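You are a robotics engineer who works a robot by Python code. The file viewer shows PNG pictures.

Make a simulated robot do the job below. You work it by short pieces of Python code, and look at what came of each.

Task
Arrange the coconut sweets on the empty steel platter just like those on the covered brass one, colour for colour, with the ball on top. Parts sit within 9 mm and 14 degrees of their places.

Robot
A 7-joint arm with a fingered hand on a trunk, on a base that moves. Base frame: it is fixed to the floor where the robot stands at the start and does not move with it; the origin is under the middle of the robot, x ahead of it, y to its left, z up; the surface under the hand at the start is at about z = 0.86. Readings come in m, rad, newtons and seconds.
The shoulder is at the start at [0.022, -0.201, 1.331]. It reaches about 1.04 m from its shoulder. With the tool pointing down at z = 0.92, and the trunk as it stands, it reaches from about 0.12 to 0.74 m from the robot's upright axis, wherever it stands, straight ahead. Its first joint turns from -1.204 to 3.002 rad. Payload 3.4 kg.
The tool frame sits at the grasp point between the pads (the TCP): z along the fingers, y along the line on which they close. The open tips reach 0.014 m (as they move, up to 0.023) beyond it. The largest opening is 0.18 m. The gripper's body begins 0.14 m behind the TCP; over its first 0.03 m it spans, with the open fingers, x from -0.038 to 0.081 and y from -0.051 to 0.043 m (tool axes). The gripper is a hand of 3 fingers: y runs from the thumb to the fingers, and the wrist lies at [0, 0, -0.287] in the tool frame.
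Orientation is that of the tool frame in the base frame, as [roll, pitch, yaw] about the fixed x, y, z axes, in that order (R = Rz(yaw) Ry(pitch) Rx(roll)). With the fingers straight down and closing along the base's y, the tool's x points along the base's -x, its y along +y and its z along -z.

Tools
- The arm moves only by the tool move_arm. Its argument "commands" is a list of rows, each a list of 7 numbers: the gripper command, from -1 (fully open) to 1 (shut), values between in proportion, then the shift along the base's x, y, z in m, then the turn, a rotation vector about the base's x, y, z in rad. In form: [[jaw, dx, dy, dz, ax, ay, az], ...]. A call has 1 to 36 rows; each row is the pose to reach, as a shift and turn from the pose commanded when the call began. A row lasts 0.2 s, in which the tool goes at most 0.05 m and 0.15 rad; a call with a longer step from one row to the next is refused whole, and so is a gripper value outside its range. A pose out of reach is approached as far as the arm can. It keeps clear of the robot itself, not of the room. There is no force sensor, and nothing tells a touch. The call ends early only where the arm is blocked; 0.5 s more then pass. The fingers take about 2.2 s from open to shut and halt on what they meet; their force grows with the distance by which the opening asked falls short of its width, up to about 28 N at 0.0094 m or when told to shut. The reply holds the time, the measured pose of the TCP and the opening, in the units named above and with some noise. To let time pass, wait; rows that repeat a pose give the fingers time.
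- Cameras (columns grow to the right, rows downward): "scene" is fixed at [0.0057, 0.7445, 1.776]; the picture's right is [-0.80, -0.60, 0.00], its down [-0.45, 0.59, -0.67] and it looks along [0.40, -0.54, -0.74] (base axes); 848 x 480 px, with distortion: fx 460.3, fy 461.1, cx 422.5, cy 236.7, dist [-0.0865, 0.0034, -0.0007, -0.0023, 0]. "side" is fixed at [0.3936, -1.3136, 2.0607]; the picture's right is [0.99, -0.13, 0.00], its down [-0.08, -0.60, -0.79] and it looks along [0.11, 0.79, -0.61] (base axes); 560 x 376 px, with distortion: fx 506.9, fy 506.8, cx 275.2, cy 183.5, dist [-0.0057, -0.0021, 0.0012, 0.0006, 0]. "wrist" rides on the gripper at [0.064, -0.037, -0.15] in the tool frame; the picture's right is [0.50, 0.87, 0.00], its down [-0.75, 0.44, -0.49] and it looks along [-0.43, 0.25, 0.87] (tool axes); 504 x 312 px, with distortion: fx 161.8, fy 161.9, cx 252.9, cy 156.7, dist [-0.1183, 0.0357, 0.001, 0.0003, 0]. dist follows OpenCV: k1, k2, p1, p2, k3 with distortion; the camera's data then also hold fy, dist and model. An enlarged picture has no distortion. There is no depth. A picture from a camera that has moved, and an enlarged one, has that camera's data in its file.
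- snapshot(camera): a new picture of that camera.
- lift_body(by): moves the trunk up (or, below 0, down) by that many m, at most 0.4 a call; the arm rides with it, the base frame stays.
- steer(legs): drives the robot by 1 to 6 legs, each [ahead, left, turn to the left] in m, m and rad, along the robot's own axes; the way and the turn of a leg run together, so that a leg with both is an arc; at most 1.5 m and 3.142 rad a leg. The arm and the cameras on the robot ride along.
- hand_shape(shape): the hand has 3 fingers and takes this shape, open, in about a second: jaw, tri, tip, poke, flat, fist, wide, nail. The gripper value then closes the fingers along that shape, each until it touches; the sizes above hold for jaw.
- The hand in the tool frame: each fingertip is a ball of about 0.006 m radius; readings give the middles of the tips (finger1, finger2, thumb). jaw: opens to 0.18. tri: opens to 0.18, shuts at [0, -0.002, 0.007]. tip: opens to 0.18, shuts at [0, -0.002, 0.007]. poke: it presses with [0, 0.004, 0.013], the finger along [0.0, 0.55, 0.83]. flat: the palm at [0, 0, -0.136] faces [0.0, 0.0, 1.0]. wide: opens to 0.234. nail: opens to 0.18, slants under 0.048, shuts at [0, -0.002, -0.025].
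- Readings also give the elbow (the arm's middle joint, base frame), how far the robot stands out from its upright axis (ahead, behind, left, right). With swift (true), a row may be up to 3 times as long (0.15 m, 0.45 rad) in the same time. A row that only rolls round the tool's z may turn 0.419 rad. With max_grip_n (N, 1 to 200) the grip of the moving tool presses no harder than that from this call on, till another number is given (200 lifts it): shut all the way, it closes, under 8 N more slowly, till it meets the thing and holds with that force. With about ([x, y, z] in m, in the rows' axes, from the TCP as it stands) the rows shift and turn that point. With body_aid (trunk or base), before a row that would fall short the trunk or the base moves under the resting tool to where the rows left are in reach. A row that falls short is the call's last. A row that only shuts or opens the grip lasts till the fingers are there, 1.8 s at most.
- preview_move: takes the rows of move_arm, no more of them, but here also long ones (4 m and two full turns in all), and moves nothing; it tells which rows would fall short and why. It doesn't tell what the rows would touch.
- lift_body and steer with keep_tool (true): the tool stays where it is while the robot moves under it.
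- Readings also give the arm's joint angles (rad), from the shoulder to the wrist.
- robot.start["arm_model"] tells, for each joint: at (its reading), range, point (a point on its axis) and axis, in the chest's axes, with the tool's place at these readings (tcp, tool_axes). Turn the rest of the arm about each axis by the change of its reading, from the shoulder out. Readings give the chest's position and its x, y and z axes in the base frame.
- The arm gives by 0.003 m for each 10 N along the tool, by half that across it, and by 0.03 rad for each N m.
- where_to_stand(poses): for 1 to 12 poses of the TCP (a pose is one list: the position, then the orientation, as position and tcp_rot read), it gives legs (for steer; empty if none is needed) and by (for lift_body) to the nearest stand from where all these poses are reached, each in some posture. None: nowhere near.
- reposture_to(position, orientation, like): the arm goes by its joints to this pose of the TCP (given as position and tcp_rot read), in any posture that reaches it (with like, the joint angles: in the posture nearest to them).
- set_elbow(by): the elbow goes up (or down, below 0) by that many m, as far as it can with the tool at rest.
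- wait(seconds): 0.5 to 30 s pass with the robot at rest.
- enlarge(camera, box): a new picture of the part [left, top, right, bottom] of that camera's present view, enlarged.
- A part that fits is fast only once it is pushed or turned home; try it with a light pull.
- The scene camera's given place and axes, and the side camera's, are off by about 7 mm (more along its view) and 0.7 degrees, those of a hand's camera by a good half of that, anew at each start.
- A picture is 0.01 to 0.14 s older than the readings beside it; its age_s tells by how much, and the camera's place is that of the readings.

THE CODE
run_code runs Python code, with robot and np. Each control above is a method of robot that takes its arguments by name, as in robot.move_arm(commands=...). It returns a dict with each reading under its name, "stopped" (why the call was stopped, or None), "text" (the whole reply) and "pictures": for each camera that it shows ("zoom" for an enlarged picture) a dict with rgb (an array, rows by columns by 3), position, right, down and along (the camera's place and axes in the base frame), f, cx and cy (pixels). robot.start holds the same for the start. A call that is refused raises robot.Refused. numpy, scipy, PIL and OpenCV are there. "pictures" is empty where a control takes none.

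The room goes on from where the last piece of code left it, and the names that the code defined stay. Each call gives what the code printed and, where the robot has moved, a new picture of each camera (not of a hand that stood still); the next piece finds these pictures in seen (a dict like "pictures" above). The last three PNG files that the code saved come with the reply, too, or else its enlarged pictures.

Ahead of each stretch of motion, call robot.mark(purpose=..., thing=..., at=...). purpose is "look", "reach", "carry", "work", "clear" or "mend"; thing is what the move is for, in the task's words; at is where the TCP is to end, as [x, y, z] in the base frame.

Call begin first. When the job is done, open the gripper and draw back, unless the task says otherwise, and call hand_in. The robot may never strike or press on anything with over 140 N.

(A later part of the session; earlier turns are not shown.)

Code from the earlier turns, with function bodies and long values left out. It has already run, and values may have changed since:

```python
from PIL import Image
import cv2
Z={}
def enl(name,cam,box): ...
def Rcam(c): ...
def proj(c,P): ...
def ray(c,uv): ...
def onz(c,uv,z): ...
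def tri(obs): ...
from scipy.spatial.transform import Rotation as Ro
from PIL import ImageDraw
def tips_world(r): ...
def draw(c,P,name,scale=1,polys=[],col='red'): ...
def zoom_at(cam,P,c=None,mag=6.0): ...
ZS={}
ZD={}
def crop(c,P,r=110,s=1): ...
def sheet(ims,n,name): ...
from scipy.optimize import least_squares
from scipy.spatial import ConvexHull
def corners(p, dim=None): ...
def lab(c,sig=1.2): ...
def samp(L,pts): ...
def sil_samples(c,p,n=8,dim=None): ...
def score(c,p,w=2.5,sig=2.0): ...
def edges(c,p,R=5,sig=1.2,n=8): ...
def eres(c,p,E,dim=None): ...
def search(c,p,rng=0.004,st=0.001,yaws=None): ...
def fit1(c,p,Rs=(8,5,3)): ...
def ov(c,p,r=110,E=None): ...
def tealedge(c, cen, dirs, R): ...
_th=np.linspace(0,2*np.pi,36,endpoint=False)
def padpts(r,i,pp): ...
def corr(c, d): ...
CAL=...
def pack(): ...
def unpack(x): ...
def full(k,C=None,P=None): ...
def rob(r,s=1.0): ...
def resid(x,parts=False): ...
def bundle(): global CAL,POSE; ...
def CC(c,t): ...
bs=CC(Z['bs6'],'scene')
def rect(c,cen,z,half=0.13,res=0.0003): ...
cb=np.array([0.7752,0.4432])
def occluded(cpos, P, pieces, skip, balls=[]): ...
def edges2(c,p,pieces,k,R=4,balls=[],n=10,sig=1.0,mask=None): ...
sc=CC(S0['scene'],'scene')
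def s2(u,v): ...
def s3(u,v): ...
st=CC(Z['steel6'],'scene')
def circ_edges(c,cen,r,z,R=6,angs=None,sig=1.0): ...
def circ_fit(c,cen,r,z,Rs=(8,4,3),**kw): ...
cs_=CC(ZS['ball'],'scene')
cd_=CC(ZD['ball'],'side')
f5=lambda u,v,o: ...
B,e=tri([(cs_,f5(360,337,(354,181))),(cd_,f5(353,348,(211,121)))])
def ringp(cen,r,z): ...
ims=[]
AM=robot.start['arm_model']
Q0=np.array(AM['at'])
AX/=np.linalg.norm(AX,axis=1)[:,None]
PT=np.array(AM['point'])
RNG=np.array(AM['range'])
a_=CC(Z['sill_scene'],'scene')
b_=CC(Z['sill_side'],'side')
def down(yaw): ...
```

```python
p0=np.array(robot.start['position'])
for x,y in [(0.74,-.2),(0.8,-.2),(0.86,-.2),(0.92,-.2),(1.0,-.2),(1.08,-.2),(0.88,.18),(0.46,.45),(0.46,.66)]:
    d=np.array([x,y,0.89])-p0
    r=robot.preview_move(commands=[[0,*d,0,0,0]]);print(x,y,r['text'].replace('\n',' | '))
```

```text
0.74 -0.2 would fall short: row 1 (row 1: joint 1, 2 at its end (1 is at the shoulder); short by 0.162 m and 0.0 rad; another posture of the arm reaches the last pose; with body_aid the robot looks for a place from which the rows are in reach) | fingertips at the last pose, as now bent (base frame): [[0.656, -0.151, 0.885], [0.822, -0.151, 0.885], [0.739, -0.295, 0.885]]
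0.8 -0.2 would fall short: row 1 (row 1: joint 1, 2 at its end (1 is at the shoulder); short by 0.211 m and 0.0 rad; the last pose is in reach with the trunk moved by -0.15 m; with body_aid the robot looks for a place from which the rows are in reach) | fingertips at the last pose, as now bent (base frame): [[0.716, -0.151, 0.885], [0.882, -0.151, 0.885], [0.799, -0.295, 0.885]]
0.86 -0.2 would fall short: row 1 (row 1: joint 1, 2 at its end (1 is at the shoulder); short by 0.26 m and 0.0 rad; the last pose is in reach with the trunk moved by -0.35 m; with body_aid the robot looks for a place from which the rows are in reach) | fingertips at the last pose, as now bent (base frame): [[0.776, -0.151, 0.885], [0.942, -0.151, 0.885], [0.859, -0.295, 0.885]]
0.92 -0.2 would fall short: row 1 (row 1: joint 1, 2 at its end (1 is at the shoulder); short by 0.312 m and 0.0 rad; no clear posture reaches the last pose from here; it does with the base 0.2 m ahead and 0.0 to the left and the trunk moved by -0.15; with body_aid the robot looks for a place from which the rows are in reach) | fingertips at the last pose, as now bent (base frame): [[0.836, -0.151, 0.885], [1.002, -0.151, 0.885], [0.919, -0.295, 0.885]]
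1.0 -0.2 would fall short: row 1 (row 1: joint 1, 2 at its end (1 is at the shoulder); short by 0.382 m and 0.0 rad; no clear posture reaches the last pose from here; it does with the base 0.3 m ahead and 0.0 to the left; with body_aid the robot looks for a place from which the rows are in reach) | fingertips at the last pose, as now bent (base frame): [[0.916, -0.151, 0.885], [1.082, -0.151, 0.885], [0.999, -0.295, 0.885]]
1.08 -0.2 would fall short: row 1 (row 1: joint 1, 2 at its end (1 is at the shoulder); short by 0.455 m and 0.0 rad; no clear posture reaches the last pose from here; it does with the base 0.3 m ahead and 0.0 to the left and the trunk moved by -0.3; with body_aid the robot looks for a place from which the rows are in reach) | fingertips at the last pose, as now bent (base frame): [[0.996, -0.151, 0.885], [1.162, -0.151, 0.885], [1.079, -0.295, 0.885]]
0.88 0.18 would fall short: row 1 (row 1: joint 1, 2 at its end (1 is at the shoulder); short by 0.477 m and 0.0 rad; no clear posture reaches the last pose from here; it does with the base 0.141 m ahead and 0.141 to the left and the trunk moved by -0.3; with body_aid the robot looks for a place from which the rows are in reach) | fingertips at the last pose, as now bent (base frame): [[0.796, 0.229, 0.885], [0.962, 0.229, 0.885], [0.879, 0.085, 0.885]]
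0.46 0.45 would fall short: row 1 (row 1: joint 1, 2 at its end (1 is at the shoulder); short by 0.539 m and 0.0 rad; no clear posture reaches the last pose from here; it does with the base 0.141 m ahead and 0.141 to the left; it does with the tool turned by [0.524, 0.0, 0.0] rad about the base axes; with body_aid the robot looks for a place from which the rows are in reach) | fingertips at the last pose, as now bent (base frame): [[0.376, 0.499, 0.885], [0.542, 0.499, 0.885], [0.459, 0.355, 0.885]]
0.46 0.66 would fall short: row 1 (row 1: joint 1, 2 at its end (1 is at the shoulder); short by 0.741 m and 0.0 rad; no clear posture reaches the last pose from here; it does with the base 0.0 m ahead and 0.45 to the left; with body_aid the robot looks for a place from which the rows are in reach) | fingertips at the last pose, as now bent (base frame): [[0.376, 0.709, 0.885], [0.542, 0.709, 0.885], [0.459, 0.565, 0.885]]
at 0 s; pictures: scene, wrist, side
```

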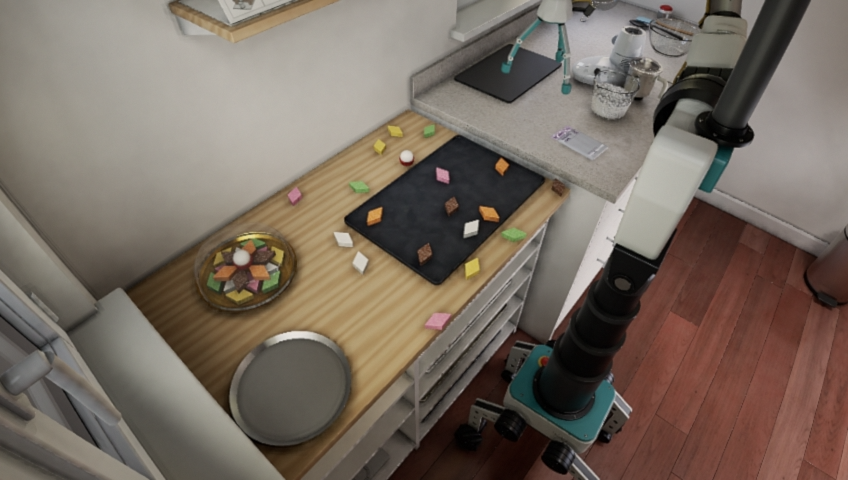

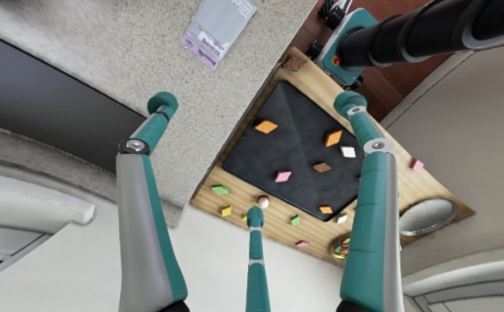

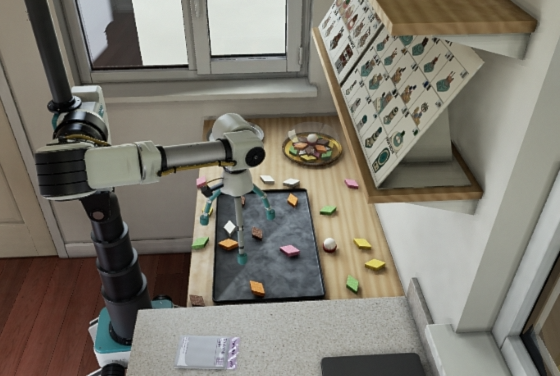

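```python
TA=np.array(AM['tool_axes']).T;TA=Ro.from_matrix(TA).as_matrix();TC=np.array(AM['tcp'])
def rot(a,t):
    K=np.array([[0,-a[2],a[1]],[a[2],0,-a[0]],[-a[1],a[0],0]]);return np.eye(3)+np.sin(t)*K+(1-np.cos(t))*K@K
def fk(q,ch):
    R,p=ch[1].copy(),ch[0].copy();pts=[];axs=[]
    for i in range(7):
        pts.append(R@PT[i]+p);axs.append(R@AX[i]);Ri=rot(AX[i],q[i]-Q0[i]);p=p+R@(PT[i]-Ri@PT[i]);R=R@Ri
    return R@TC+p,R@TA,np.array(pts),np.array(axs)
def jac(q,ch):
    p,R,pts,axs=fk(q,ch);return p,R,np.r_[np.cross(axs,p-pts).T,axs.T],pts
MID=RNG.mean(1);HALF=(RNG[:,1]-RNG[:,0])/2
def ik(p,R,ch,q,it=80,cen=0.15):
    q=np.array(q,float)
    for _ in range(it):
        pp,RR,J,_p=jac(q,ch);e=np.r_[p-pp,0.3*Ro.from_matrix(R@RR.T).as_rotvec()];J=J*np.r_[1,1,1,.3,.3,.3][:,None]
        Ji=J.T@np.linalg.inv(J@J.T+1e-4*np.eye(6));u=(q-MID)/HALF;g=-u**5
        dq=Ji@e+(cen if _<it-10 else 0)*(np.eye(7)-Ji@J)@g*3;m=abs(dq).max();q=np.clip(q+dq*min(1,.3/m),RNG[:,0],RNG[:,1])
    pp,RR,J,pts=jac(q,ch);return q,np.linalg.norm(p-pp)+0.3*np.linalg.norm(Ro.from_matrix(R@RR.T).as_rotvec()),pts
def chest(bx,by,psi,lift,bowk=1.0):
    bow=bowk*max(0,-lift)*1.0;Rz=rot([0,0,1],psi)
    return np.array([bx,by,0])+Rz@np.array([0.004+0.3*np.sin(bow),-0.006,1.33+lift]),Rz@rot([0,1,0],bow)
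def Rdown(phi): # phi: world heading of tool +y (thumb -> fingers)
    y=np.array([np.cos(phi),np.sin(phi),0]);z=np.array([0,0,-1.]);return np.c_[np.cross(y,z),y,z]
ch0=(np.array(robot.start['chest position']),np.array(robot.start['chest axes']).T)
print(fk(np.zeros(7),ch0)[2]);print(fk(np.zeros(7),ch0)[3]);print(fk(np.zeros(7),ch0)[:2])
tg={'plN':[.46,.66],'plF':[.54,.6],'P1':[.881,.183],'Y1':[.85,-.24],'G1':[.758,-.31],'B1':[.286,-.314],'G3':[.3,-.066],'Y3':[.327,.098],'P3':[.307,.274]}
qs=[0.6,1.0,0.5,1.2,-1.0,1.4,0]
for b in [(0,.12,60,-.15),(0,.12,60,-.3),(0.0,.2,45,-.25),(0.05,.15,86,-.15),(0.03,.15,75,-.2),(0.03,.25,0,-.35)]:
    ch=chest(b[0],b[1],np.radians(b[2]),b[3]);print(b,'shoulder',fk(Q0,ch)[2][1])
    for k,v in tg.items():
        best=None
        for ph in(0,np.pi):
            q,e,pts=ik(np.r_[v,.89],Rdown(ph),ch,qs,it=60);m=np.min((HALF-abs(q-MID))[:6])
            if best is None or e<best[1]-1e-3 or (e<1e-3 and m>best[2]):best=(q,e,m,pts[3])
        print('  ',k,best[0].round(2),'err %.3f marg %.2f'%best[1:3],best[3].round(2))
```

```text
[[ 0.0223 -0.1261  1.3307]
 [ 0.0223 -0.201   1.3307]
 [ 0.0216 -0.201   1.2153]
 [ 0.0519 -0.201   0.9456]
 [ 0.0191 -0.201   0.8321]
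 [ 0.0176 -0.2674  0.5905]
 [ 0.0173 -0.2674  0.5356]]
[[ 0.     -1.      0.    ]
 [-1.      0.      0.0065]
 [-0.0065  0.0001 -1.    ]
 [ 0.0001 -1.     -0.0001]
 [-0.0065 -0.     -1.    ]
 [ 0.0001 -1.     -0.    ]
 [-0.0065  0.     -1.    ]]
(array([ 0.0158, -0.2674,  0.3034]), array([[-0.0002,  1.    , -0.0065],
       [ 1.    ,  0.0001,  0.    ],
       [ 0.    , -0.0065, -1.    ]]))
(0, 0.12, 60, -0.15) shoulder [0.2061 0.0776 1.179 ]
   plN [ 1.78  0.49 -1.71  1.08 -1.47  1.5   1.63] err 0.000 marg 0.51 [0.52 0.31 1.2 ]
   plF [ 1.78  0.68 -1.69  1.16 -1.49  1.51  1.51] err 0.000 marg 0.50 [0.55 0.24 1.2 ]
   P1 [-0.61  2.03 -0.09  0.87 -0.67  1.2   0.34] err 0.000 marg 0.53 [0.58 0.03 1.28]
   Y1 [-0.82  1.28  1.6   0.54 -2.18  1.73 -0.32] err 0.000 marg 0.27 [ 0.5  -0.17  1.14]
   G1 [-0.99  0.99  1.74  0.88 -2.11  1.81 -0.31] err 0.000 marg 0.16 [ 0.41 -0.24  1.11]
   B1 [-1.11 -0.26  1.87  2.   -1.77  1.89 -0.43] err 0.000 marg 0.04 [-0.04 -0.2   1.07]
   G3 [-1.11 -0.16  1.72  2.51 -1.62  1.9  -2.75] err 0.089 marg 0.00 [-0.   -0.23  1.06]
   Y3 [-0.92  0.85  1.25  2.51 -1.6   1.89 -1.52] err 0.169 marg 0.00 [ 0.38 -0.25  1.06]
   P3 [ 1.74  1.18 -1.6   2.51 -1.57  1.55 -0.74] err 0.011 marg 0.00 [0.59 0.06 1.18]
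(0, 0.12, 60, -0.3) shoulder [0.2279 0.1153 1.0264]
   plN [ 2.2   0.54 -1.75  1.21 -1.3   1.67 -1.44] err 0.000 marg 0.34 [0.54 0.31 1.14]
   plF [ 2.21  0.74 -1.74  1.27 -1.34  1.7  -1.57] err 0.000 marg 0.31 [0.58 0.25 1.12]
   P1 [-0.    2.09 -0.27  0.91 -0.81  1.46  0.35] err 0.000 marg 0.48 [0.56 0.02 1.19]
   Y1 [-1.    1.43  2.57  0.51 -2.86  2.01 -0.55] err 0.029 marg 0.00 [ 0.54 -0.11  1.04]
   G1 [-1.15  1.07  2.28  0.74 -2.24  2.01 -0.46] err 0.025 marg 0.00 [ 0.45 -0.2   1.03]
   B1 [-1.15 -0.2   2.05  1.8  -1.53  2.01 -0.5 ] err 0.040 marg 0.00 [-0.01 -0.19  0.99]
   G3 [-1.15 -0.11  2.21  2.48 -1.1   2.01  0.35] err 0.021 marg 0.00 [ 0.02 -0.21  1.  ]
   Y3 [-0.56  1.26  1.84  2.51 -0.72  2.01  2.1 ] err 0.160 marg 0.00 [ 0.52 -0.13  0.98]
   P3 [ 0.11  2.08  0.66  2.51 -0.93  1.39 -0.96] err 0.021 marg 0.00 [0.54 0.01 1.22]
(0.0, 0.2, 45, -0.25) shoulder [0.2088 0.1264 1.0772]
   plN [ 2.08  0.35 -1.74  1.26 -1.31  1.57 -1.46] err 0.000 marg 0.44 [0.54 0.31 1.17]
   plF [ 2.08  0.54 -1.74  1.32 -1.34  1.59 -1.59] err 0.000 marg 0.41 [0.57 0.24 1.16]
   P1 [-0.52  2.2   0.14  0.87 -0.75  1.38  0.3 ] err 0.000 marg 0.37 [0.56 0.04 1.22]
   Y1 [-0.57  1.79 -0.05  0.05 -0.68  1.68 -0.59] err 0.002 marg 0.01 [ 0.53 -0.08  1.11]
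   G1 [-0.78  1.36  1.91  0.66 -2.38  1.97 -0.53] err 0.000 marg 0.04 [ 0.44 -0.18  1.06]
   B1 [-1.15  0.09  1.97  1.8  -1.64  2.01 -0.51] err 0.005 marg 0.00 [-0.01 -0.19  1.03]
   G3 [-1.13  0.15  2.01  2.5  -1.29  2.01 -2.82] err 0.000 marg 0.00 [ 0.01 -0.2   1.02]
   Y3 [-0.81  1.07  1.74  2.51 -1.07  2.01 -1.59] err 0.131 marg 0.00 [ 0.36 -0.22  1.01]
   P3 [ 2.13  1.07 -1.48  2.51 -1.18  1.62 -0.81] err 0.056 marg 0.00 [0.58 0.04 1.15]
(0.05, 0.15, 86, -0.15) shoulder [0.2538 0.2023 1.179 ]
   plN [ 1.7   1.22 -1.56  1.65 -1.57  1.57 -1.22] err 0.000 marg 0.44 [0.62 0.34 1.18]
   plF [-0.29  2.02  0.05  1.71 -1.18  1.12  1.66] err 0.000 marg 0.54 [0.6  0.28 1.32]
   P1 [ 1.41  2.16 -1.62  1.13 -1.28  1.38 -2.7 ] err 0.000 marg 0.41 [0.58 0.   1.24]
   Y1 [-1.15  0.82  1.98  0.24 -2.04  1.63 -0.61] err 0.157 marg 0.00 [ 0.54 -0.05  1.13]
   G1 [-1.15  0.53  2.05  0.55 -2.14  1.73 -0.64] err 0.086 marg 0.00 [ 0.45 -0.12  1.11]
   B1 [-0.88 -0.4   2.4   1.64 -2.06  2.01 -0.87] err 0.155 marg 0.00 [ 0.1  -0.11  1.01]
   G3 [-0.71 -0.4   2.44  2.38 -1.61  2.01 -3.  ] err 0.290 marg 0.00 [ 0.1  -0.08  0.96]
   Y3 [-0.91 -0.4   1.97  2.51 -1.6   2.01 -2.59] err 0.139 marg 0.00 [ 0.11 -0.11  1.01]
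   P3 [-0.82  1.05  1.07  2.51 -1.6   1.85 -0.75] err 0.229 marg 0.00 [0.59 0.05 1.07]
(0.03, 0.15, 75, -0.2) shoulder [0.2439 0.1766 1.1281]
   plN [ 1.94  0.98 -1.69  1.54 -1.47  1.59 -1.28] err 0.000 marg 0.41 [0.6  0.33 1.17]
   plF [-0.49  2.2   0.39  1.61 -1.07  1.19  1.58] err 0.000 marg 0.37 [0.58 0.26 1.29]
   P1 [ 1.1   1.96 -1.23  1.07 -1.22  1.44 -2.7 ] err 0.000 marg 0.56 [ 0.58 -0.    1.21]
   Y1 [-1.15  1.03  2.27  0.31 -2.32  1.75 -0.57] err 0.093 marg 0.00 [ 0.53 -0.08  1.11]
   G1 [-1.15  0.74  2.11  0.63 -2.18  1.83 -0.58] err 0.042 marg 0.00 [ 0.45 -0.15  1.09]
   B1 [-1.08 -0.4   2.1   1.68 -1.81  1.99 -0.72] err 0.040 marg 0.00 [ 0.03 -0.13  1.04]
   G3 [-0.94 -0.4   2.19  2.44 -1.51  2.01 -3.  ] err 0.116 marg 0.00 [ 0.04 -0.12  0.99]
   Y3 [-1.08 -0.1   1.97  2.51 -1.31  1.97 -2.28] err 0.165 marg 0.00 [ 0.14 -0.18  1.03]
   P3 [-0.28  1.46  0.78  2.51 -1.32  1.75 -0.64] err 0.180 marg 0.00 [0.62 0.09 1.1 ]
(0.03, 0.25, 0, -0.35) shoulder [0.1539 0.0503 0.9755]
   plN [-0.53  2.57  1.37  1.55 -0.86  1.24  1.63] err 0.670 marg 0.00 [ 0.42 -0.13  1.19]
   plF [ 1.96 -0.4  -0.68  0.78 -2.37  2.01  3.  ] err 0.491 marg 0.00 [0.5  0.22 1.01]
   P1 [ 2.09 -0.02 -0.58  0.28 -2.55  1.92  3.  ] err 0.111 marg 0.08 [0.53 0.08 1.07]
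   Y1 [ 2.07  0.55 -0.49  0.33 -2.72  1.97 -0.43] err 0.049 marg 0.04 [ 0.48 -0.14  1.05]
   G1 [ 2.28  0.77 -1.69  0.34 -1.61  1.86 -0.45] err 0.000 marg 0.15 [ 0.44 -0.19  1.08]
   B1 [-1.15  1.04  2.13  1.87 -1.38  2.01  2.97] err 0.087 marg 0.00 [-0.02 -0.3   0.98]
   G3 [-0.09  1.52  1.24  2.41 -0.94  2.01  0.98] err 0.055 marg 0.00 [ 0.17 -0.34  0.98]
   Y3 [ 0.08  2.19  0.91  2.46 -0.77  1.43  1.19] err 0.000 marg 0.06 [ 0.24 -0.25  1.21]
   P3 [-0.21  2.57  1.33  2.27 -0.69  1.2   1.58] err 0.091 marg 0.00 [ 0.34 -0.13  1.26]
at 0 s; pictures: none, as the robot has not moved
```

```python
Z['tray_s']=robot.enlarge(camera='scene',box=[335,120,585,295])['pictures']['zoom']
Z['b1_s']=robot.enlarge(camera='scene',box=[490,140,631,220])['pictures']['zoom']
Z['back_s']=robot.enlarge(camera='scene',box=[270,90,480,220])['pictures']['zoom']
Z['tray_d']=robot.enlarge(camera='side',box=[180,245,273,312])['pictures']['zoom']
def gridrect(c,cen,z,half,res,name):
    im=Image.fromarray(rect(c,np.array(cen),z,half,res));d=ImageDraw.Draw(im);n=im.size[0]
    for x in np.arange(np.ceil((cen[0]-half)/.05)*.05,cen[0]+half,.05):
        v=n/2-(x-cen[0])/res;d.line([0,v,n,v],fill=(0,255,255));d.text((2,v),'%.2f'%x)
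    for y in np.arange(np.ceil((cen[1]-half)/.05)*.05,cen[1]+half,.05):
        u=n/2-(y-cen[1])/res;d.line([u,0,u,n],fill=(0,255,255));d.text((u,2),'%.2f'%y)
    if name: im.save(name)
    return im
gridrect(CC(Z['tray_s'],'scene'),[.5,-.08],.872,.33,.0006,'a.png')
sheet([gridrect(CC(Z['b1_s'],'scene'),[.32,-.3],.872,.12,.0004,None),gridrect(CC(Z['tray_d'],'side'),[.32,-.3],.872,.12,.0004,None)],2,'b.png')
gridrect(CC(Z['back_s'],'scene'),[.8,-.08],.86,.35,.0007,'c.png');
```

```text
at 0 s; pictures: a.png, b.png, c.png
```

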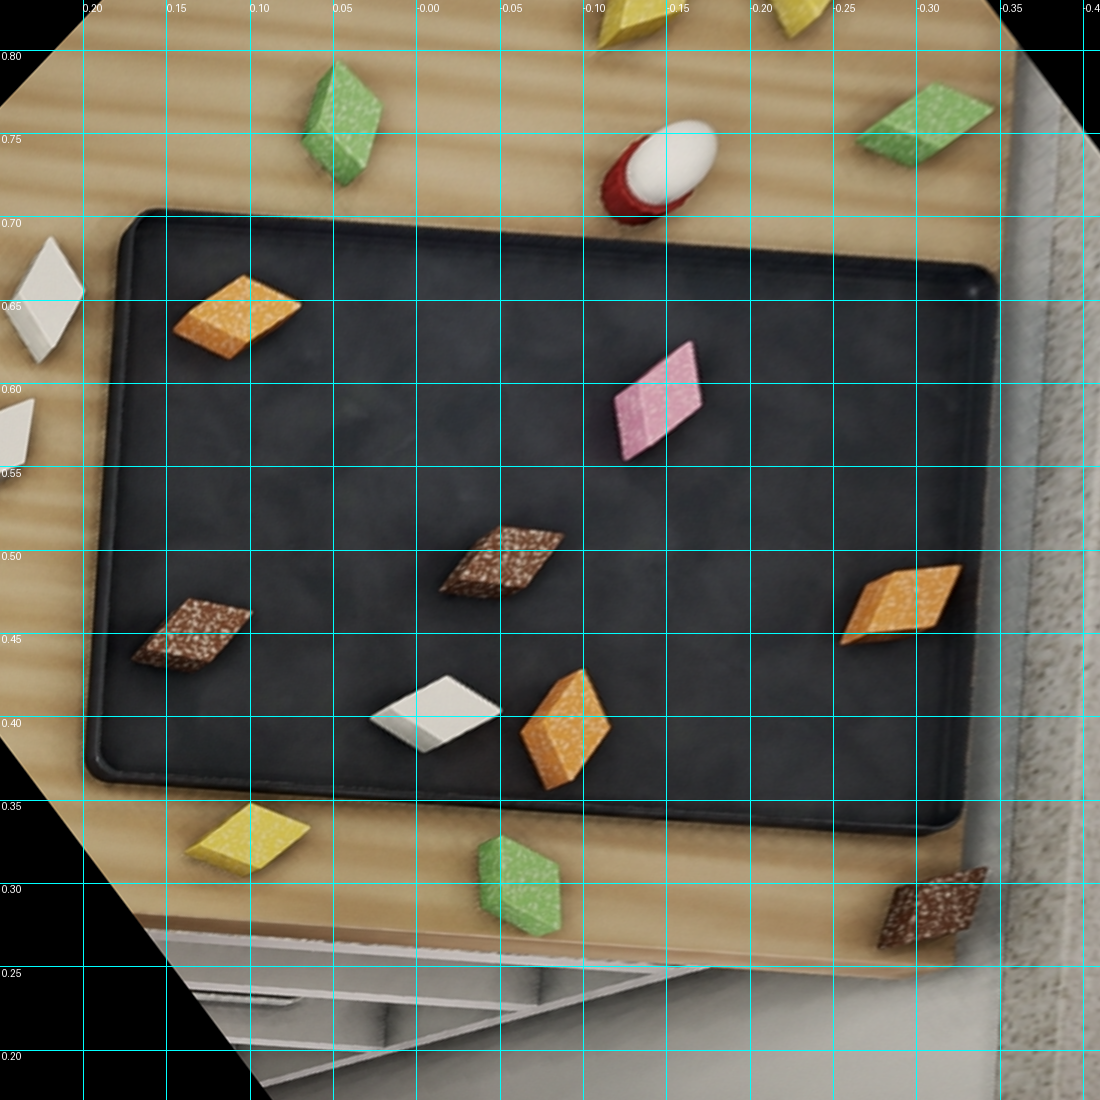

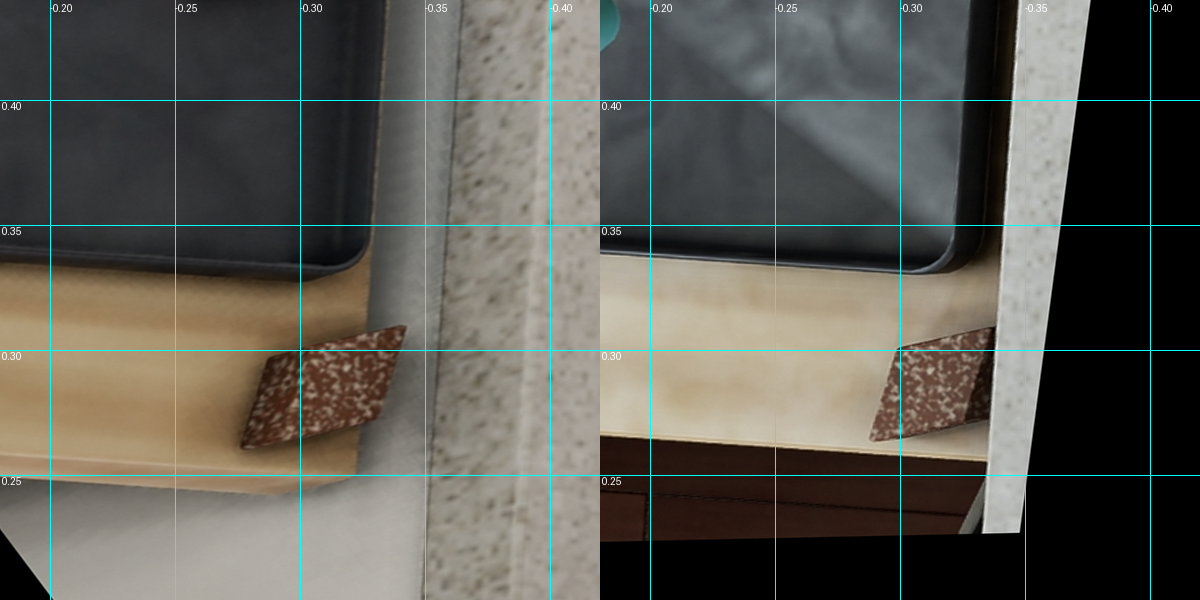

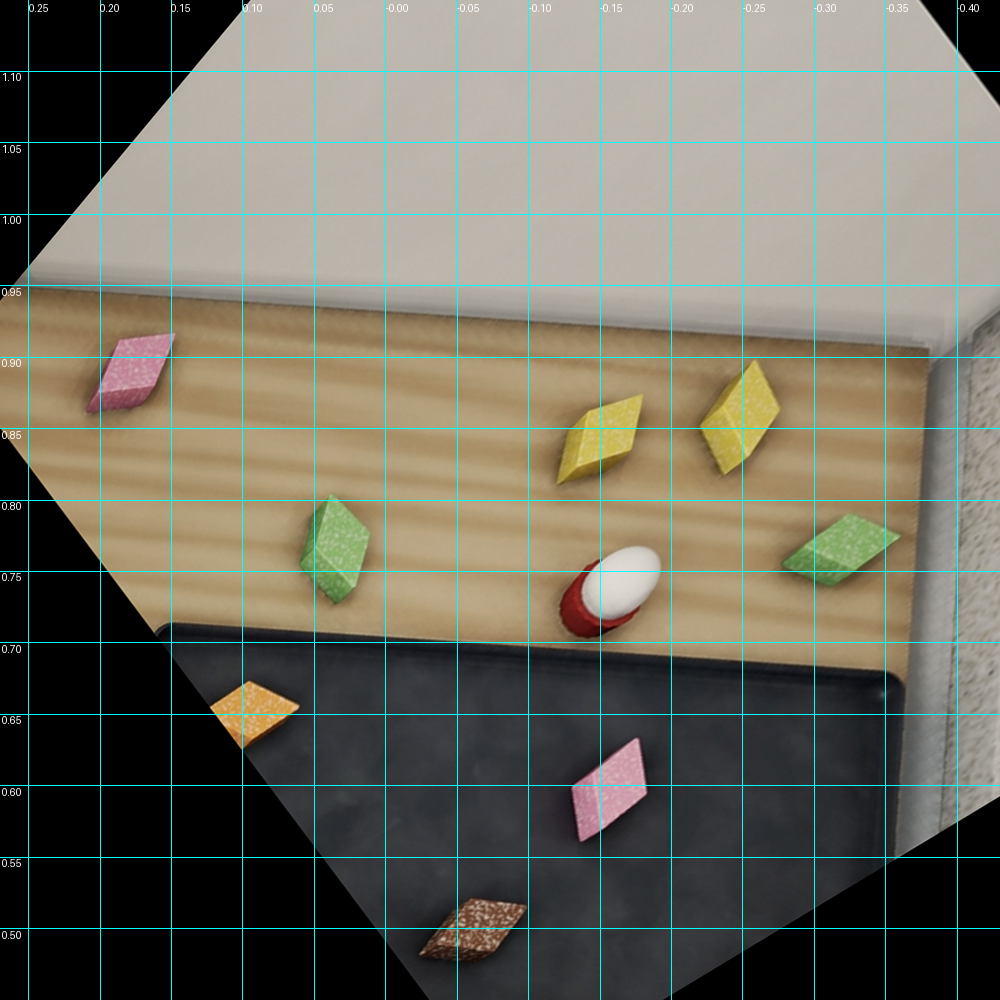

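```python
def chest(bx,by,psi,lift):
    Rz=rot([0,0,1],psi);return np.array([bx,by,0])+Rz@np.array([0.004,-0.006,1.33+lift]),Rz@ch0[1]
def ik_sw(p,R,ch,sw,q):
    # sw: 0 = elbow straight under the shoulder-wrist line, + = out to the right of the line
    S=fk(Q0,ch)[2][1];W=p-0.287*R[:,2];n=(W-S)/np.linalg.norm(W-S);dn=np.array([0,0,-1.]);dn=dn-n*(dn@n);dn/=np.linalg.norm(dn);rt=np.cross(dn,n)
    want=np.cos(sw)*dn+np.sin(sw)*rt;side=np.cross(n,want)
    def f(q):
        pp,RR,pts,_=fk(q,ch);return np.r_[p-pp,0.3*Ro.from_matrix(R@RR.T).as_rotvec(),0.3*(pts[3]-S)@side]
    r=least_squares(f,q,method='lm',max_nfev=300);return r.x,np.linalg.norm(r.fun[:6]),fk(r.x,ch)[2]
def report(b,T,sws=(0,25,50)):
    ch=chest(b[0],b[1],np.radians(b[2]),b[3]);S=fk(Q0,ch)[2][1];print(b,'shoulder',S)
    for k,v in T.items():
        s='  %5s d%.2f'%(k,np.linalg.norm(np.array(v)-S[:2]))
        an=np.arctan2(v[1]-S[1],v[0]-S[0])-np.radians(b[2])
        for sw in sws:
            q,e,pts=ik_sw(np.r_[v,.89],Rdown(np.radians(b[2])+an),ch,np.radians(sw),[0.5*np.cos(an),0.3-.4*an,-an,1.3,-1.0*np.radians(sw),1.6,0])
            s+=' | %s%s'%(np.array2string(q[:6],precision=1,floatmode='fixed'),'!' if e>1e-3 or np.min((HALF-abs(q-MID))[:6])<0.1 else ' ')
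        print(s)
TB={'pl_in':[.453,.631],'plY':[.541,.597],'pl_n':[.43,.51],'P1':[.881,.183],'Y1':[.85,-.24],'G1':[.758,-.31],'P2':[.589,-.145],'W3':[.563,.252],'P3':[.307,.274]}
TA_={'plN':[.49,.66],'pl_n':[.38,.57],'ball':[.724,-.1425],'B1':[.286,-.314],'O1':[.467,-.29],'G3':[.3,-.066],'Y3':[.327,.098],'B3':[.448,.135]}
report((0.025,0.05,78,0.06),TB);report((0.0,0.08,70,0.0),TB);report((-.04,0.27,35,0.06),TA_);report((0,0,0,0.06),{'W1':[.4,-.012]})
```

```text
(0.025, 0.05, 78, 0.06) shoulder [0.2248 0.0295 1.3904]
  pl_in d0.64 | [ 4.7  3.0 -2.9 -0.7 -0.3  5.4]! | [ 0.8  0.3 -0.5  1.2  0.6  4.5]! | [ 1.5 -0.1 -0.9 -0.8 -2.0  7.3]!
    plY d0.65 | [ 4.7  2.9 -2.9 -0.7 -0.3  5.4]! | [ 0.7  0.4 -0.4  1.1  0.6  4.5]! | [ 1.5  0.1 -0.9 -0.8 -2.0  7.3]!
   pl_n d0.52 | [ 1.8  0.2  0.1 -1.3 -0.4  5.8]! | [ 1.7 -0.1 -0.2 -1.2  0.4  5.7]! | [ 1.6 -0.2 -0.8 -1.4 -1.7  7.1]!
     P1 d0.67 | [ 1.4  1.1 -0.1 -0.5  3.5  7.3]! | [0.2 0.9 0.5 1.0 0.6 4.6]! | [0.1 1.0 0.3 1.0 0.9 4.7]!
     Y1 d0.68 | [ 2.1  1.8 -0.2 -0.5 -0.4  5.3]! | [-0.6  1.4  2.1 -0.4  0.1  5.2]! | [ 1.0  1.5  3.2  0.6 -2.5  5.3]!
     G1 d0.63 | [ 1.5  1.9 -0.1 -0.8 -2.8  7.1]! | [ 0.7  1.8  3.8  1.0 -2.8  5.6]! | [-0.6  1.6  4.7  0.9 -2.2  5.4]!
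     P2 d0.40 | [ 0.7  1.9  1.0 -1.8 -1.0  6.2]! | [-0.3  1.8  1.7 -1.5  0.7  5.9]! | [-1.3  1.9  2.2 -1.5  1.4  5.6]!
     W3 d0.40 | [ 2.0  0.7 -0.2 -1.8 -1.0  6.2]! | [ 1.8  0.5 -0.5 -1.8 -1.5  6.7]! | [-0.3  0.7  0.3  2.1  0.8  4.4]!
     P3 d0.26 | [ 1.9  0.1 -0.1 -1.9 -4.4  6.2]! | [ 1.8 -0.3 -0.1 -2.1 -0.4  6.6]! | [ 1.6 -0.6 -0.7 -1.9 -4.4  5.6]!
(0.0, 0.08, 70, 0.0) shoulder [0.195  0.0319 1.3304]
  pl_in d0.65 | [ 4.1  3.1  0.3 -0.8 -0.2  8.0]! | [ 0.8  0.3 -0.5  1.2  0.6  4.4]! | [ 1.6 -0.2 -0.9 -0.9 -2.0  7.4]!
    plY d0.66 | [ 1.7  0.2 -0.3 -0.7  3.4  7.3]! | [ 0.8  0.4 -0.4  1.2  0.6  4.4]! | [ 1.6 -0.0 -1.0 -0.8 -2.0  7.4]!
   pl_n d0.53 | [ 1.9  0.1  0.1 -1.4 -0.3  5.7]! | [ 1.9 -0.2 -0.2 -1.2  0.4  5.6]! | [ 1.7 -0.3 -0.8 -1.5 -1.8  7.2]!
     P1 d0.70 | [ 1.5  1.0  0.4 -0.4 -0.4  5.1]! | [0.5 0.9 0.2 0.9 0.7 4.6]! | [ 0.5  1.1 -0.1  0.9  1.0  4.7]!
     Y1 d0.71 | [-0.2  1.5  2.2 -0.4 -0.4  5.1]! | [-0.1  1.5  0.9 -0.4 -2.4  7.5]! | [-0.7  1.0  1.1  0.9  1.0  4.7]!
     G1 d0.66 | [ 1.0  1.8  0.8 -0.7 -0.3  5.3]! | [ 0.7  1.7  0.3 -0.8 -2.4  7.3]! | [ 2.2  1.4  1.9  0.9 -2.3  5.3]!
     P2 d0.43 | [ 0.1  2.0  1.6 -1.7 -0.5  6.0]! | [-0.6  2.0  1.9 -1.6  0.6  5.8]! | [-1.2  2.1  2.0 -1.5  1.2  5.5]!
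     W3 d0.43 | [ 2.1  0.6 -0.2 -1.8 -0.5  6.0]! | [ 2.0  0.3 -0.4 -1.6  0.6  5.8]! | [-0.2  0.8  0.2  2.2  0.9  4.3]!
     P3 d0.27 | [ 2.1  0.2 -0.1 -2.0 -4.1  6.3]! | [ 2.0 -0.3 -0.1 -2.2 -0.6  6.6]! | [ 1.8 -0.6 -0.5 -2.3 -1.0  7.0]!
(-0.04, 0.27, 35, 0.06) shoulder [0.0922 0.1187 1.3904]
    plN d0.67 | [ 1.7 -0.3 -2.8 -5.4  2.8  5.5]! | [ 0.9 -0.1 -0.8  1.0  0.6  4.6]! | [ 1.0  0.1 -1.2  1.0  0.9  4.7]!
   pl_n d0.54 | [ 2.0 -0.3 -2.8 -4.6 -3.6  5.9]! | [ 0.6  0.1 -0.8  1.7  0.5  4.3]! | [ 1.6 -0.8 -0.8 -1.4 -1.8  7.1]!
   ball d0.68 | [ 1.4  1.0  0.5 -0.4 -0.4  5.2]! | [0.4 0.9 0.2 0.9 0.6 4.6]! | [ 1.5  0.7  2.6  0.6 -2.5  5.3]!
     B1 d0.47 | [ 0.6  1.9  1.1 -1.5 -0.5  5.9]! | [-0.4  1.8  1.5 -1.6 -2.0  6.8]! | [-0.7  0.3  1.3  1.9  0.8  4.5]!
     O1 d0.55 | [-0.7  1.8  2.4 -1.2 -0.3  5.7]! | [-4.3  1.2  5.7 -1.1  6.7  5.6]! | [-0.6  0.7  1.0  1.6  0.9  4.5]!
     G3 d0.28 | [-0.6  1.9  2.3 -1.8  1.6  6.3]! | [-1.1  2.2  2.5 -1.8 -4.7  5.9]! | [-1.5  2.5  2.4 -1.8 -4.5  5.6]!
     Y3 d0.24 | [ 1.9  0.7 -0.1 -2.0  0.9  6.5]! | [ 1.8  0.3 -0.2 -2.1 -0.2  6.7]! | [-0.6  0.5  0.5  2.3  3.8  1.9]!
     B3 d0.36 | [ 1.9  0.5 -0.1 -1.9 -0.7  6.3]! | [ 1.8  0.2 -0.4 -2.0 -1.1  6.6]! | [ 1.8 -0.2  2.4  1.9 -1.4  5.5]!
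(0, 0, 0, 0.06) shoulder [ 0.0215 -0.1997  1.3904]
     W1 d0.42 | [ 1.9 -0.5  0.3 -1.7 -0.8  6.1]! | [ 0.4  0.2 -0.9  2.0  0.5  4.2]! | [ 7.0  0.3  8.2 -1.7 -2.4  4.6]!
at 0 s; pictures: none, as the robot has not moved
```

```python
def ik_el(p,R,ch,dz,q):
    def f(q):
        pp,RR,pts,_=fk(q,ch);return np.r_[p-pp,0.3*Ro.from_matrix(R@RR.T).as_rotvec(),0.03*(pts[3][2]-pts[5][2]-dz)]
    lo=RNG[:,0].copy();hi=RNG[:,1].copy();lo[6]=-9;hi[6]=9;hi[1]=1.5;lo[5]=0.2
    r=least_squares(f,np.clip(q,lo+.01,hi-.01),bounds=(lo,hi),max_nfev=60);return r.x,np.linalg.norm(r.fun[:6]),fk(r.x,ch)[2]
def report(b,T,dzs=(0.0,-0.07)):
    ch=chest(b[0],b[1],np.radians(b[2]),b[3]);S=fk(Q0,ch)[2][1];print(b,'shoulder',S)
    for k,v in T.items():
        s='  %5s d%.2f'%(k,np.linalg.norm(np.array(v)-S[:2]))
        an=np.arctan2(v[1]-S[1],v[0]-S[0])-np.radians(b[2])
        for dz in dzs:
            q,e,pts=ik_el(np.r_[v,.89],Rdown(np.radians(b[2])+an),ch,dz,[0.9*np.cos(an-.5),0.7,-an-1,1.3,-2.1,1.6,0])
            s+=' | %s%s el %s'%(np.array2string(q,precision=2,floatmode='fixed'),'!' if e>1e-3 or np.min((HALF-abs(q-MID))[:6])<0.1 else ' ',pts[3].round(2))
        print(s)
report((0.025,0.05,78,0.06),TB);report((0.0,0.08,70,0.0),TB);report((-.04,0.27,35,0.06),TA_);report((0,0,0,0.06),{'W1':[.4,-.012]})
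```

```text
(0.025, 0.05, 78, 0.06) shoulder [0.2248 0.0295 1.3904]
  pl_in d0.64 | [ 0.85  0.45 -0.43  0.92 -2.52  1.64 -2.96]  el [0.44 0.27 1.18] | [ 0.77  0.31 -0.07  0.98 -2.86  1.74 -3.10]! el [0.39 0.28 1.15]
    plY d0.65 | [ 0.80  0.53 -0.27  0.89 -2.58  1.65 -2.99]  el [0.46 0.25 1.18] | [ 0.75  0.41  0.03  0.94 -2.86  1.73 -3.11]! el [0.43 0.25 1.15]
   pl_n d0.52 | [ 0.65  0.79 -0.66  1.44 -2.19  1.62 -2.60]  el [0.52 0.16 1.18] | [ 0.46  0.55 -0.21  1.49 -2.53  1.84 -2.81]  el [0.45 0.16 1.11]
     P1 d0.67 | [ 0.27  0.89  0.88  0.76 -2.86  1.65 -3.13]! el [0.55 0.04 1.18] | [ 0.27  0.89  0.88  0.77 -2.86  1.65 -3.13]! el [0.55 0.04 1.18]
     Y1 d0.68 | [-0.50  0.84  1.87  0.71 -2.86  1.62 -3.13]! el [ 0.5  -0.15  1.19] | [-0.50  0.84  1.87  0.71 -2.86  1.62 -3.13]! el [ 0.5  -0.15  1.19]
     G1 d0.63 | [-0.78  0.57  1.74  0.97 -2.45  1.64 -2.91]  el [ 0.41 -0.24  1.18] | [-0.53  0.59  2.00  1.05 -2.86  1.77 -3.09]! el [ 0.42 -0.18  1.14]
     P2 d0.40 | [-0.98  0.19  1.33  1.84 -2.16  1.62 -2.39]  el [ 0.26 -0.29  1.18] | [-0.72  0.12  1.51  1.87 -2.37  1.83 -2.57]  el [ 0.25 -0.23  1.11]
     W3 d0.40 | [-0.44  0.92  0.42  1.84 -2.16  1.62 -2.39]  el [ 0.52 -0.1   1.18] | [-0.31  0.68  0.54  1.87 -2.37  1.83 -2.57]  el [ 0.46 -0.08  1.11]
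     P3 d0.26 | [ 0.09  1.02 -0.51  2.25 -2.25  1.63 -2.20]  el [0.55 0.01 1.18] | [-0.13  0.76 -0.18  2.27 -2.40  1.84 -2.43]  el [ 0.48 -0.03  1.11]
(0.0, 0.08, 70, 0.0) shoulder [0.195  0.0319 1.3304]
  pl_in d0.65 | [ 1.06  0.50 -0.86  0.92 -2.19  1.62 -2.84]  el [0.45 0.27 1.18] | [ 0.85  0.26 -0.15  1.03 -2.85  1.85 -3.09]! el [0.39 0.28 1.11]
    plY d0.66 | [ 1.03  0.58 -0.72  0.86 -2.25  1.63 -2.88]  el [0.48 0.24 1.18] | [ 0.86  0.35 -0.05  0.96 -2.86  1.83 -3.10]! el [0.42 0.26 1.12]
   pl_n d0.53 | [ 0.94  0.82 -0.99  1.46 -1.99  1.61 -2.52]  el [0.52 0.17 1.18] | [ 0.70  0.67 -0.54  1.49 -2.28  1.83 -2.66]  el [0.48 0.16 1.11]
     P1 d0.70 | [ 0.57  0.99  0.46  0.62 -2.73  1.65 -3.10]  el [0.55 0.04 1.18] | [ 0.58  0.95  0.58  0.65 -2.86  1.68 -3.14]! el [0.55 0.05 1.17]
     Y1 d0.71 | [-0.40  1.05  1.72  0.58 -2.86  1.65 -3.15]! el [ 0.5  -0.15  1.18] | [-0.40  1.05  1.72  0.58 -2.86  1.65 -3.15]! el [ 0.5  -0.15  1.18]
     G1 d0.66 | [-0.90  0.78  1.56  0.88 -2.22  1.63 -2.87]  el [ 0.4  -0.25  1.18] | [-0.49  0.77  1.89  0.99 -2.86  1.84 -3.10]! el [ 0.42 -0.19  1.11]
     P2 d0.43 | [-1.11  0.44  1.30  1.82 -1.98  1.61 -2.33]! el [ 0.27 -0.31  1.18] | [-0.88  0.37  1.40  1.84 -2.16  1.82 -2.45]  el [ 0.26 -0.28  1.11]
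     W3 d0.43 | [-0.29  1.15  0.25  1.83 -1.98  1.61 -2.33]  el [ 0.52 -0.1   1.18] | [-0.20  0.93  0.36  1.85 -2.16  1.82 -2.45]  el [ 0.49 -0.09  1.11]
     P3 d0.27 | [ 0.47  1.14 -0.81  2.30 -2.06  1.61 -2.07]  el [0.55 0.01 1.18] | [ 0.15  0.96 -0.41  2.32 -2.16  1.82 -2.22]  el [ 0.51 -0.01  1.11]
(-0.04, 0.27, 35, 0.06) shoulder [0.0922 0.1187 1.3904]
    plN d0.67 | [ 0.93 -0.05 -0.48  0.77 -2.79  1.64 -3.10]! el [0.34 0.33 1.18] | [ 0.91 -0.07 -0.41  0.78 -2.86  1.66 -3.12]! el [0.33 0.34 1.18]
   pl_n d0.54 | [ 0.93  0.34 -1.14  1.39 -2.20  1.62 -2.63]  el [0.4  0.21 1.18] | [ 0.68  0.20 -0.72  1.45 -2.56  1.84 -2.84]  el [0.33 0.22 1.11]
   ball d0.68 | [ 0.47  0.87  0.65  0.68 -2.86  1.61 -3.14]! el [ 0.37 -0.06  1.19] | [ 0.47  0.87  0.65  0.68 -2.86  1.61 -3.14]! el [ 0.37 -0.06  1.19]
     B1 d0.47 | [-0.93  0.35  1.35  1.61 -2.16  1.62 -2.51]  el [-0.04 -0.17  1.18] | [-0.66  0.29  1.54  1.65 -2.44  1.84 -2.69]  el [-0.01 -0.12  1.11]
     O1 d0.55 | [-0.69  0.73  1.15  1.32 -2.22  1.63 -2.67]  el [ 0.12 -0.2   1.18] | [-0.36  0.60  1.34  1.38 -2.63  1.85 -2.90]  el [ 0.15 -0.14  1.11]
     G3 d0.28 | [-0.96  0.37  0.95  2.19 -2.23  1.63 -2.22]  el [-0.04 -0.17  1.18] | [-0.74  0.19  1.06  2.22 -2.39  1.83 -2.44]  el [-0.05 -0.1   1.11]
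     Y3 d0.24 | [-0.73  0.79  0.43  2.30 -2.28  1.63 -2.18]  el [ 0.13 -0.2   1.18] | [-0.61  0.51  0.52  2.32 -2.42  1.84 -2.43]  el [ 0.07 -0.14  1.11]
     B3 d0.36 | [-0.29  0.97  0.14  1.98 -2.17  1.62 -2.32]  el [ 0.25 -0.16  1.18] | [-0.26  0.71  0.31  2.01 -2.36  1.83 -2.51]  el [ 0.2  -0.12  1.11]
(0, 0, 0, 0.06) shoulder [ 0.0215 -0.1997  1.3904]
     W1 d0.42 | [ 0.90  0.50 -1.29  1.78 -2.15  1.62 -2.42]  el [ 0.3  -0.36  1.18] | [ 0.63  0.41 -0.94  1.81 -2.38  1.83 -2.60]  el [ 0.25 -0.33  1.11]
at 0 s; pictures: none, as the robot has not moved
```

```python
def eul(R): return list(Ro.from_matrix(R).as_euler('xyz'))
def Rof(r): return Ro.from_euler('xyz',r['tcp_rot']).as_matrix()
pW=full('W1');phi=pW[3]+np.pi/2;Rt=Rdown(phi);pt=np.r_[pW[:2],0.975]
q,e,pts=ik_el(pt,Rt,ch0,-0.03,[0.9,0.5,-1.2,1.8,-2.0,1.62,1.2]);print(q,e,pts[3])
for s in np.linspace(0,1,9):
    p,R,pp,_=fk(Q0+s*(q-Q0),ch0);print(round(s,2),p,R[:,2].round(2),pp[3].round(2))
```

```text
[ 1.2754  0.52   -1.394   1.9052 -1.8107  1.6769  1.3885] 1.7605967302045151e-12 [ 0.3579 -0.3649  1.2321]
0.0 [ 0.4197 -0.3532  1.1802] [ 0. -0. -1.] [ 0.11 -0.52  1.52]
0.12 [ 0.3946 -0.3987  1.1435] [ 0.    0.08 -1.  ] [ 0.07 -0.56  1.46]
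0.25 [ 0.3773 -0.4002  1.0908] [-0.01  0.18 -0.98] [ 0.05 -0.58  1.39]
0.38 [ 0.3737 -0.3617  1.0377] [-0.04  0.27 -0.96] [ 0.06 -0.58  1.31]
0.5 [ 0.3804 -0.2941  0.9971] [-0.09  0.34 -0.94] [ 0.1  -0.57  1.25]
0.62 [ 0.3897 -0.2118  0.9744] [-0.14  0.34 -0.93] [ 0.16 -0.54  1.2 ]
0.75 [ 0.3955 -0.1298  0.9672] [-0.16  0.28 -0.95] [ 0.23 -0.49  1.18]
0.88 [ 0.3975 -0.0605  0.9691] [-0.13  0.16 -0.98] [ 0.3  -0.43  1.19]
1.0 [ 0.4014 -0.0117  0.975 ] [-0. -0. -1.] [ 0.36 -0.36  1.23]
at 0 s; pictures: none, as the robot has not moved
```

```python
robot.mark(purpose='reach',thing='white coconut sweet',at=[float(pW[0]),float(pW[1]),0.889])
r=robot.reposture_to(position=list(map(float,pt)),orientation=eul(Rt),like=[1.15,0.5,-1.25,1.9,-1.9,1.75,1.35]);print(r['text']);LAST=r
```

```text
time_s: 4.8
position: [0.4016, -0.011, 0.9756]
tcp_rot: [3.136, 0.0, -1.611]
gripper_width: 0.1798
shape: jaw
fingertips: [[0.0829, 0.0486, 0.0068], [-0.0831, 0.0479, 0.0071], [0.0, -0.0958, 0.0069]]
joint angles: [1.19, 0.496, -1.292, 1.908, -1.864, 1.763, 1.375]
elbow: [0.3542, -0.3536, 1.2066]
trunk travel left (down, up): [-0.437, 0.105]
robot x, y, heading: [0.0008, -0.0012, -0.001]
stands out: [0.513, 0.262, 0.244, 0.433]
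chest position: [0.0049, -0.0035, 1.3315]
chest axes: [[1.0, 0.0001, -0.0094], [-0.0001, 1.0, 0.003], [0.0094, -0.003, 1.0]]
at 5 s; pictures: scene, wrist, side
```

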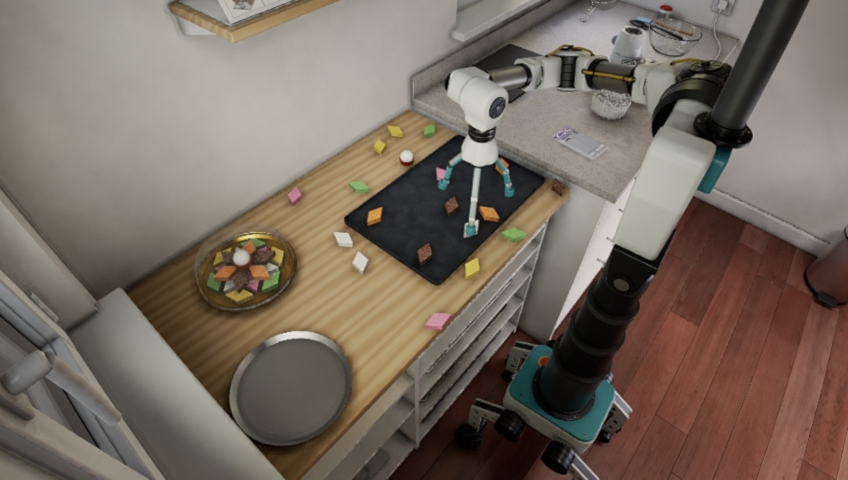

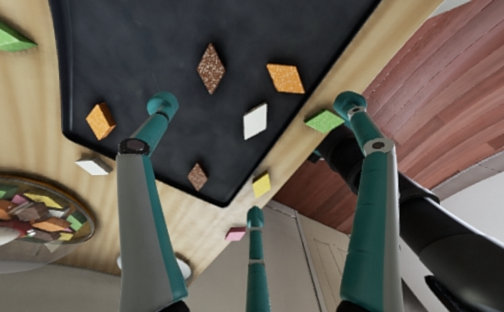

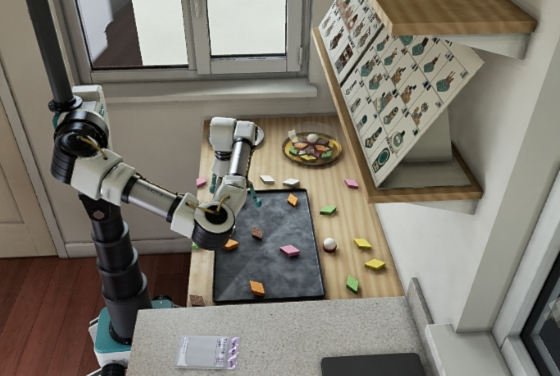

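```python
def wz(P,mag=4.0,c=None):
    c=CC(c or seen['wrist'],'wrist');return zoom_at('wrist',P,c,mag)
new=[];ims=[]
for k in['W1','B2','O2','O3','B3','Y3','W2','P3']:
    raw=wz(full(k)[:3],4.5);c=CC(raw,'wrist');p=full(k);p1,E,e=fit1(c,p,Rs=(6,4,3));print(k,(p1-p)*[1e3,1e3,1,57.3],len(E),round(e,2))
    new.append(dict(t='wrist',c=raw,k=k,E=E));ims.append(ov(c,p,E=E,r=130))
sheet(ims,4,'a.png')
T1=tips_world(r);ims=[]
for i in range(3):
    c=CC(zoom_at('scene',T1[i],sc,6),'scene');u,v=proj(c,T1[i])[0];rgb=c['rgb'].copy();q=proj(c,padpts(r,i,CAL['pad']));cv2.polylines(rgb,[q[ConvexHull(q).vertices].round().astype(np.int32)],True,(255,255,0),1)
    ims.append(Image.fromarray(rgb).crop((int(u)-70,int(v)-70,int(u)+70,int(v)+70)).resize((420,420),Image.BICUBIC))
sheet(ims,3,'b.png')
print(seen['wrist']['position'],np.array(r['position'])+Rof(r)@[.064,-.037,-.15])
```

```text
W1 [-0.7216  0.9148  0.     -0.7259] 24 0.5
B2 [1.351  0.4869 0.     0.4803] 21 0.24
O2 [ 0.6797 -2.0294  0.      0.6469] 28 0.43
O3 [ 0.5497 -2.074   0.      0.1413] 32 0.24
B3 [ 0.4666 -1.454   0.     -1.2827] 23 0.47
Y3 [ 0.5402 -1.3929  0.     -0.3361] 24 0.03
W2 [ 0.325  -2.7499  0.     -0.2314] 23 0.02
P3 [ 0.8685 -1.7632  0.     -0.0158] 27 0.09
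[ 0.4382 -0.0768  1.1248] [ 0.4368 -0.0765  1.1254]
at 5 s; pictures: a.png, b.png
```

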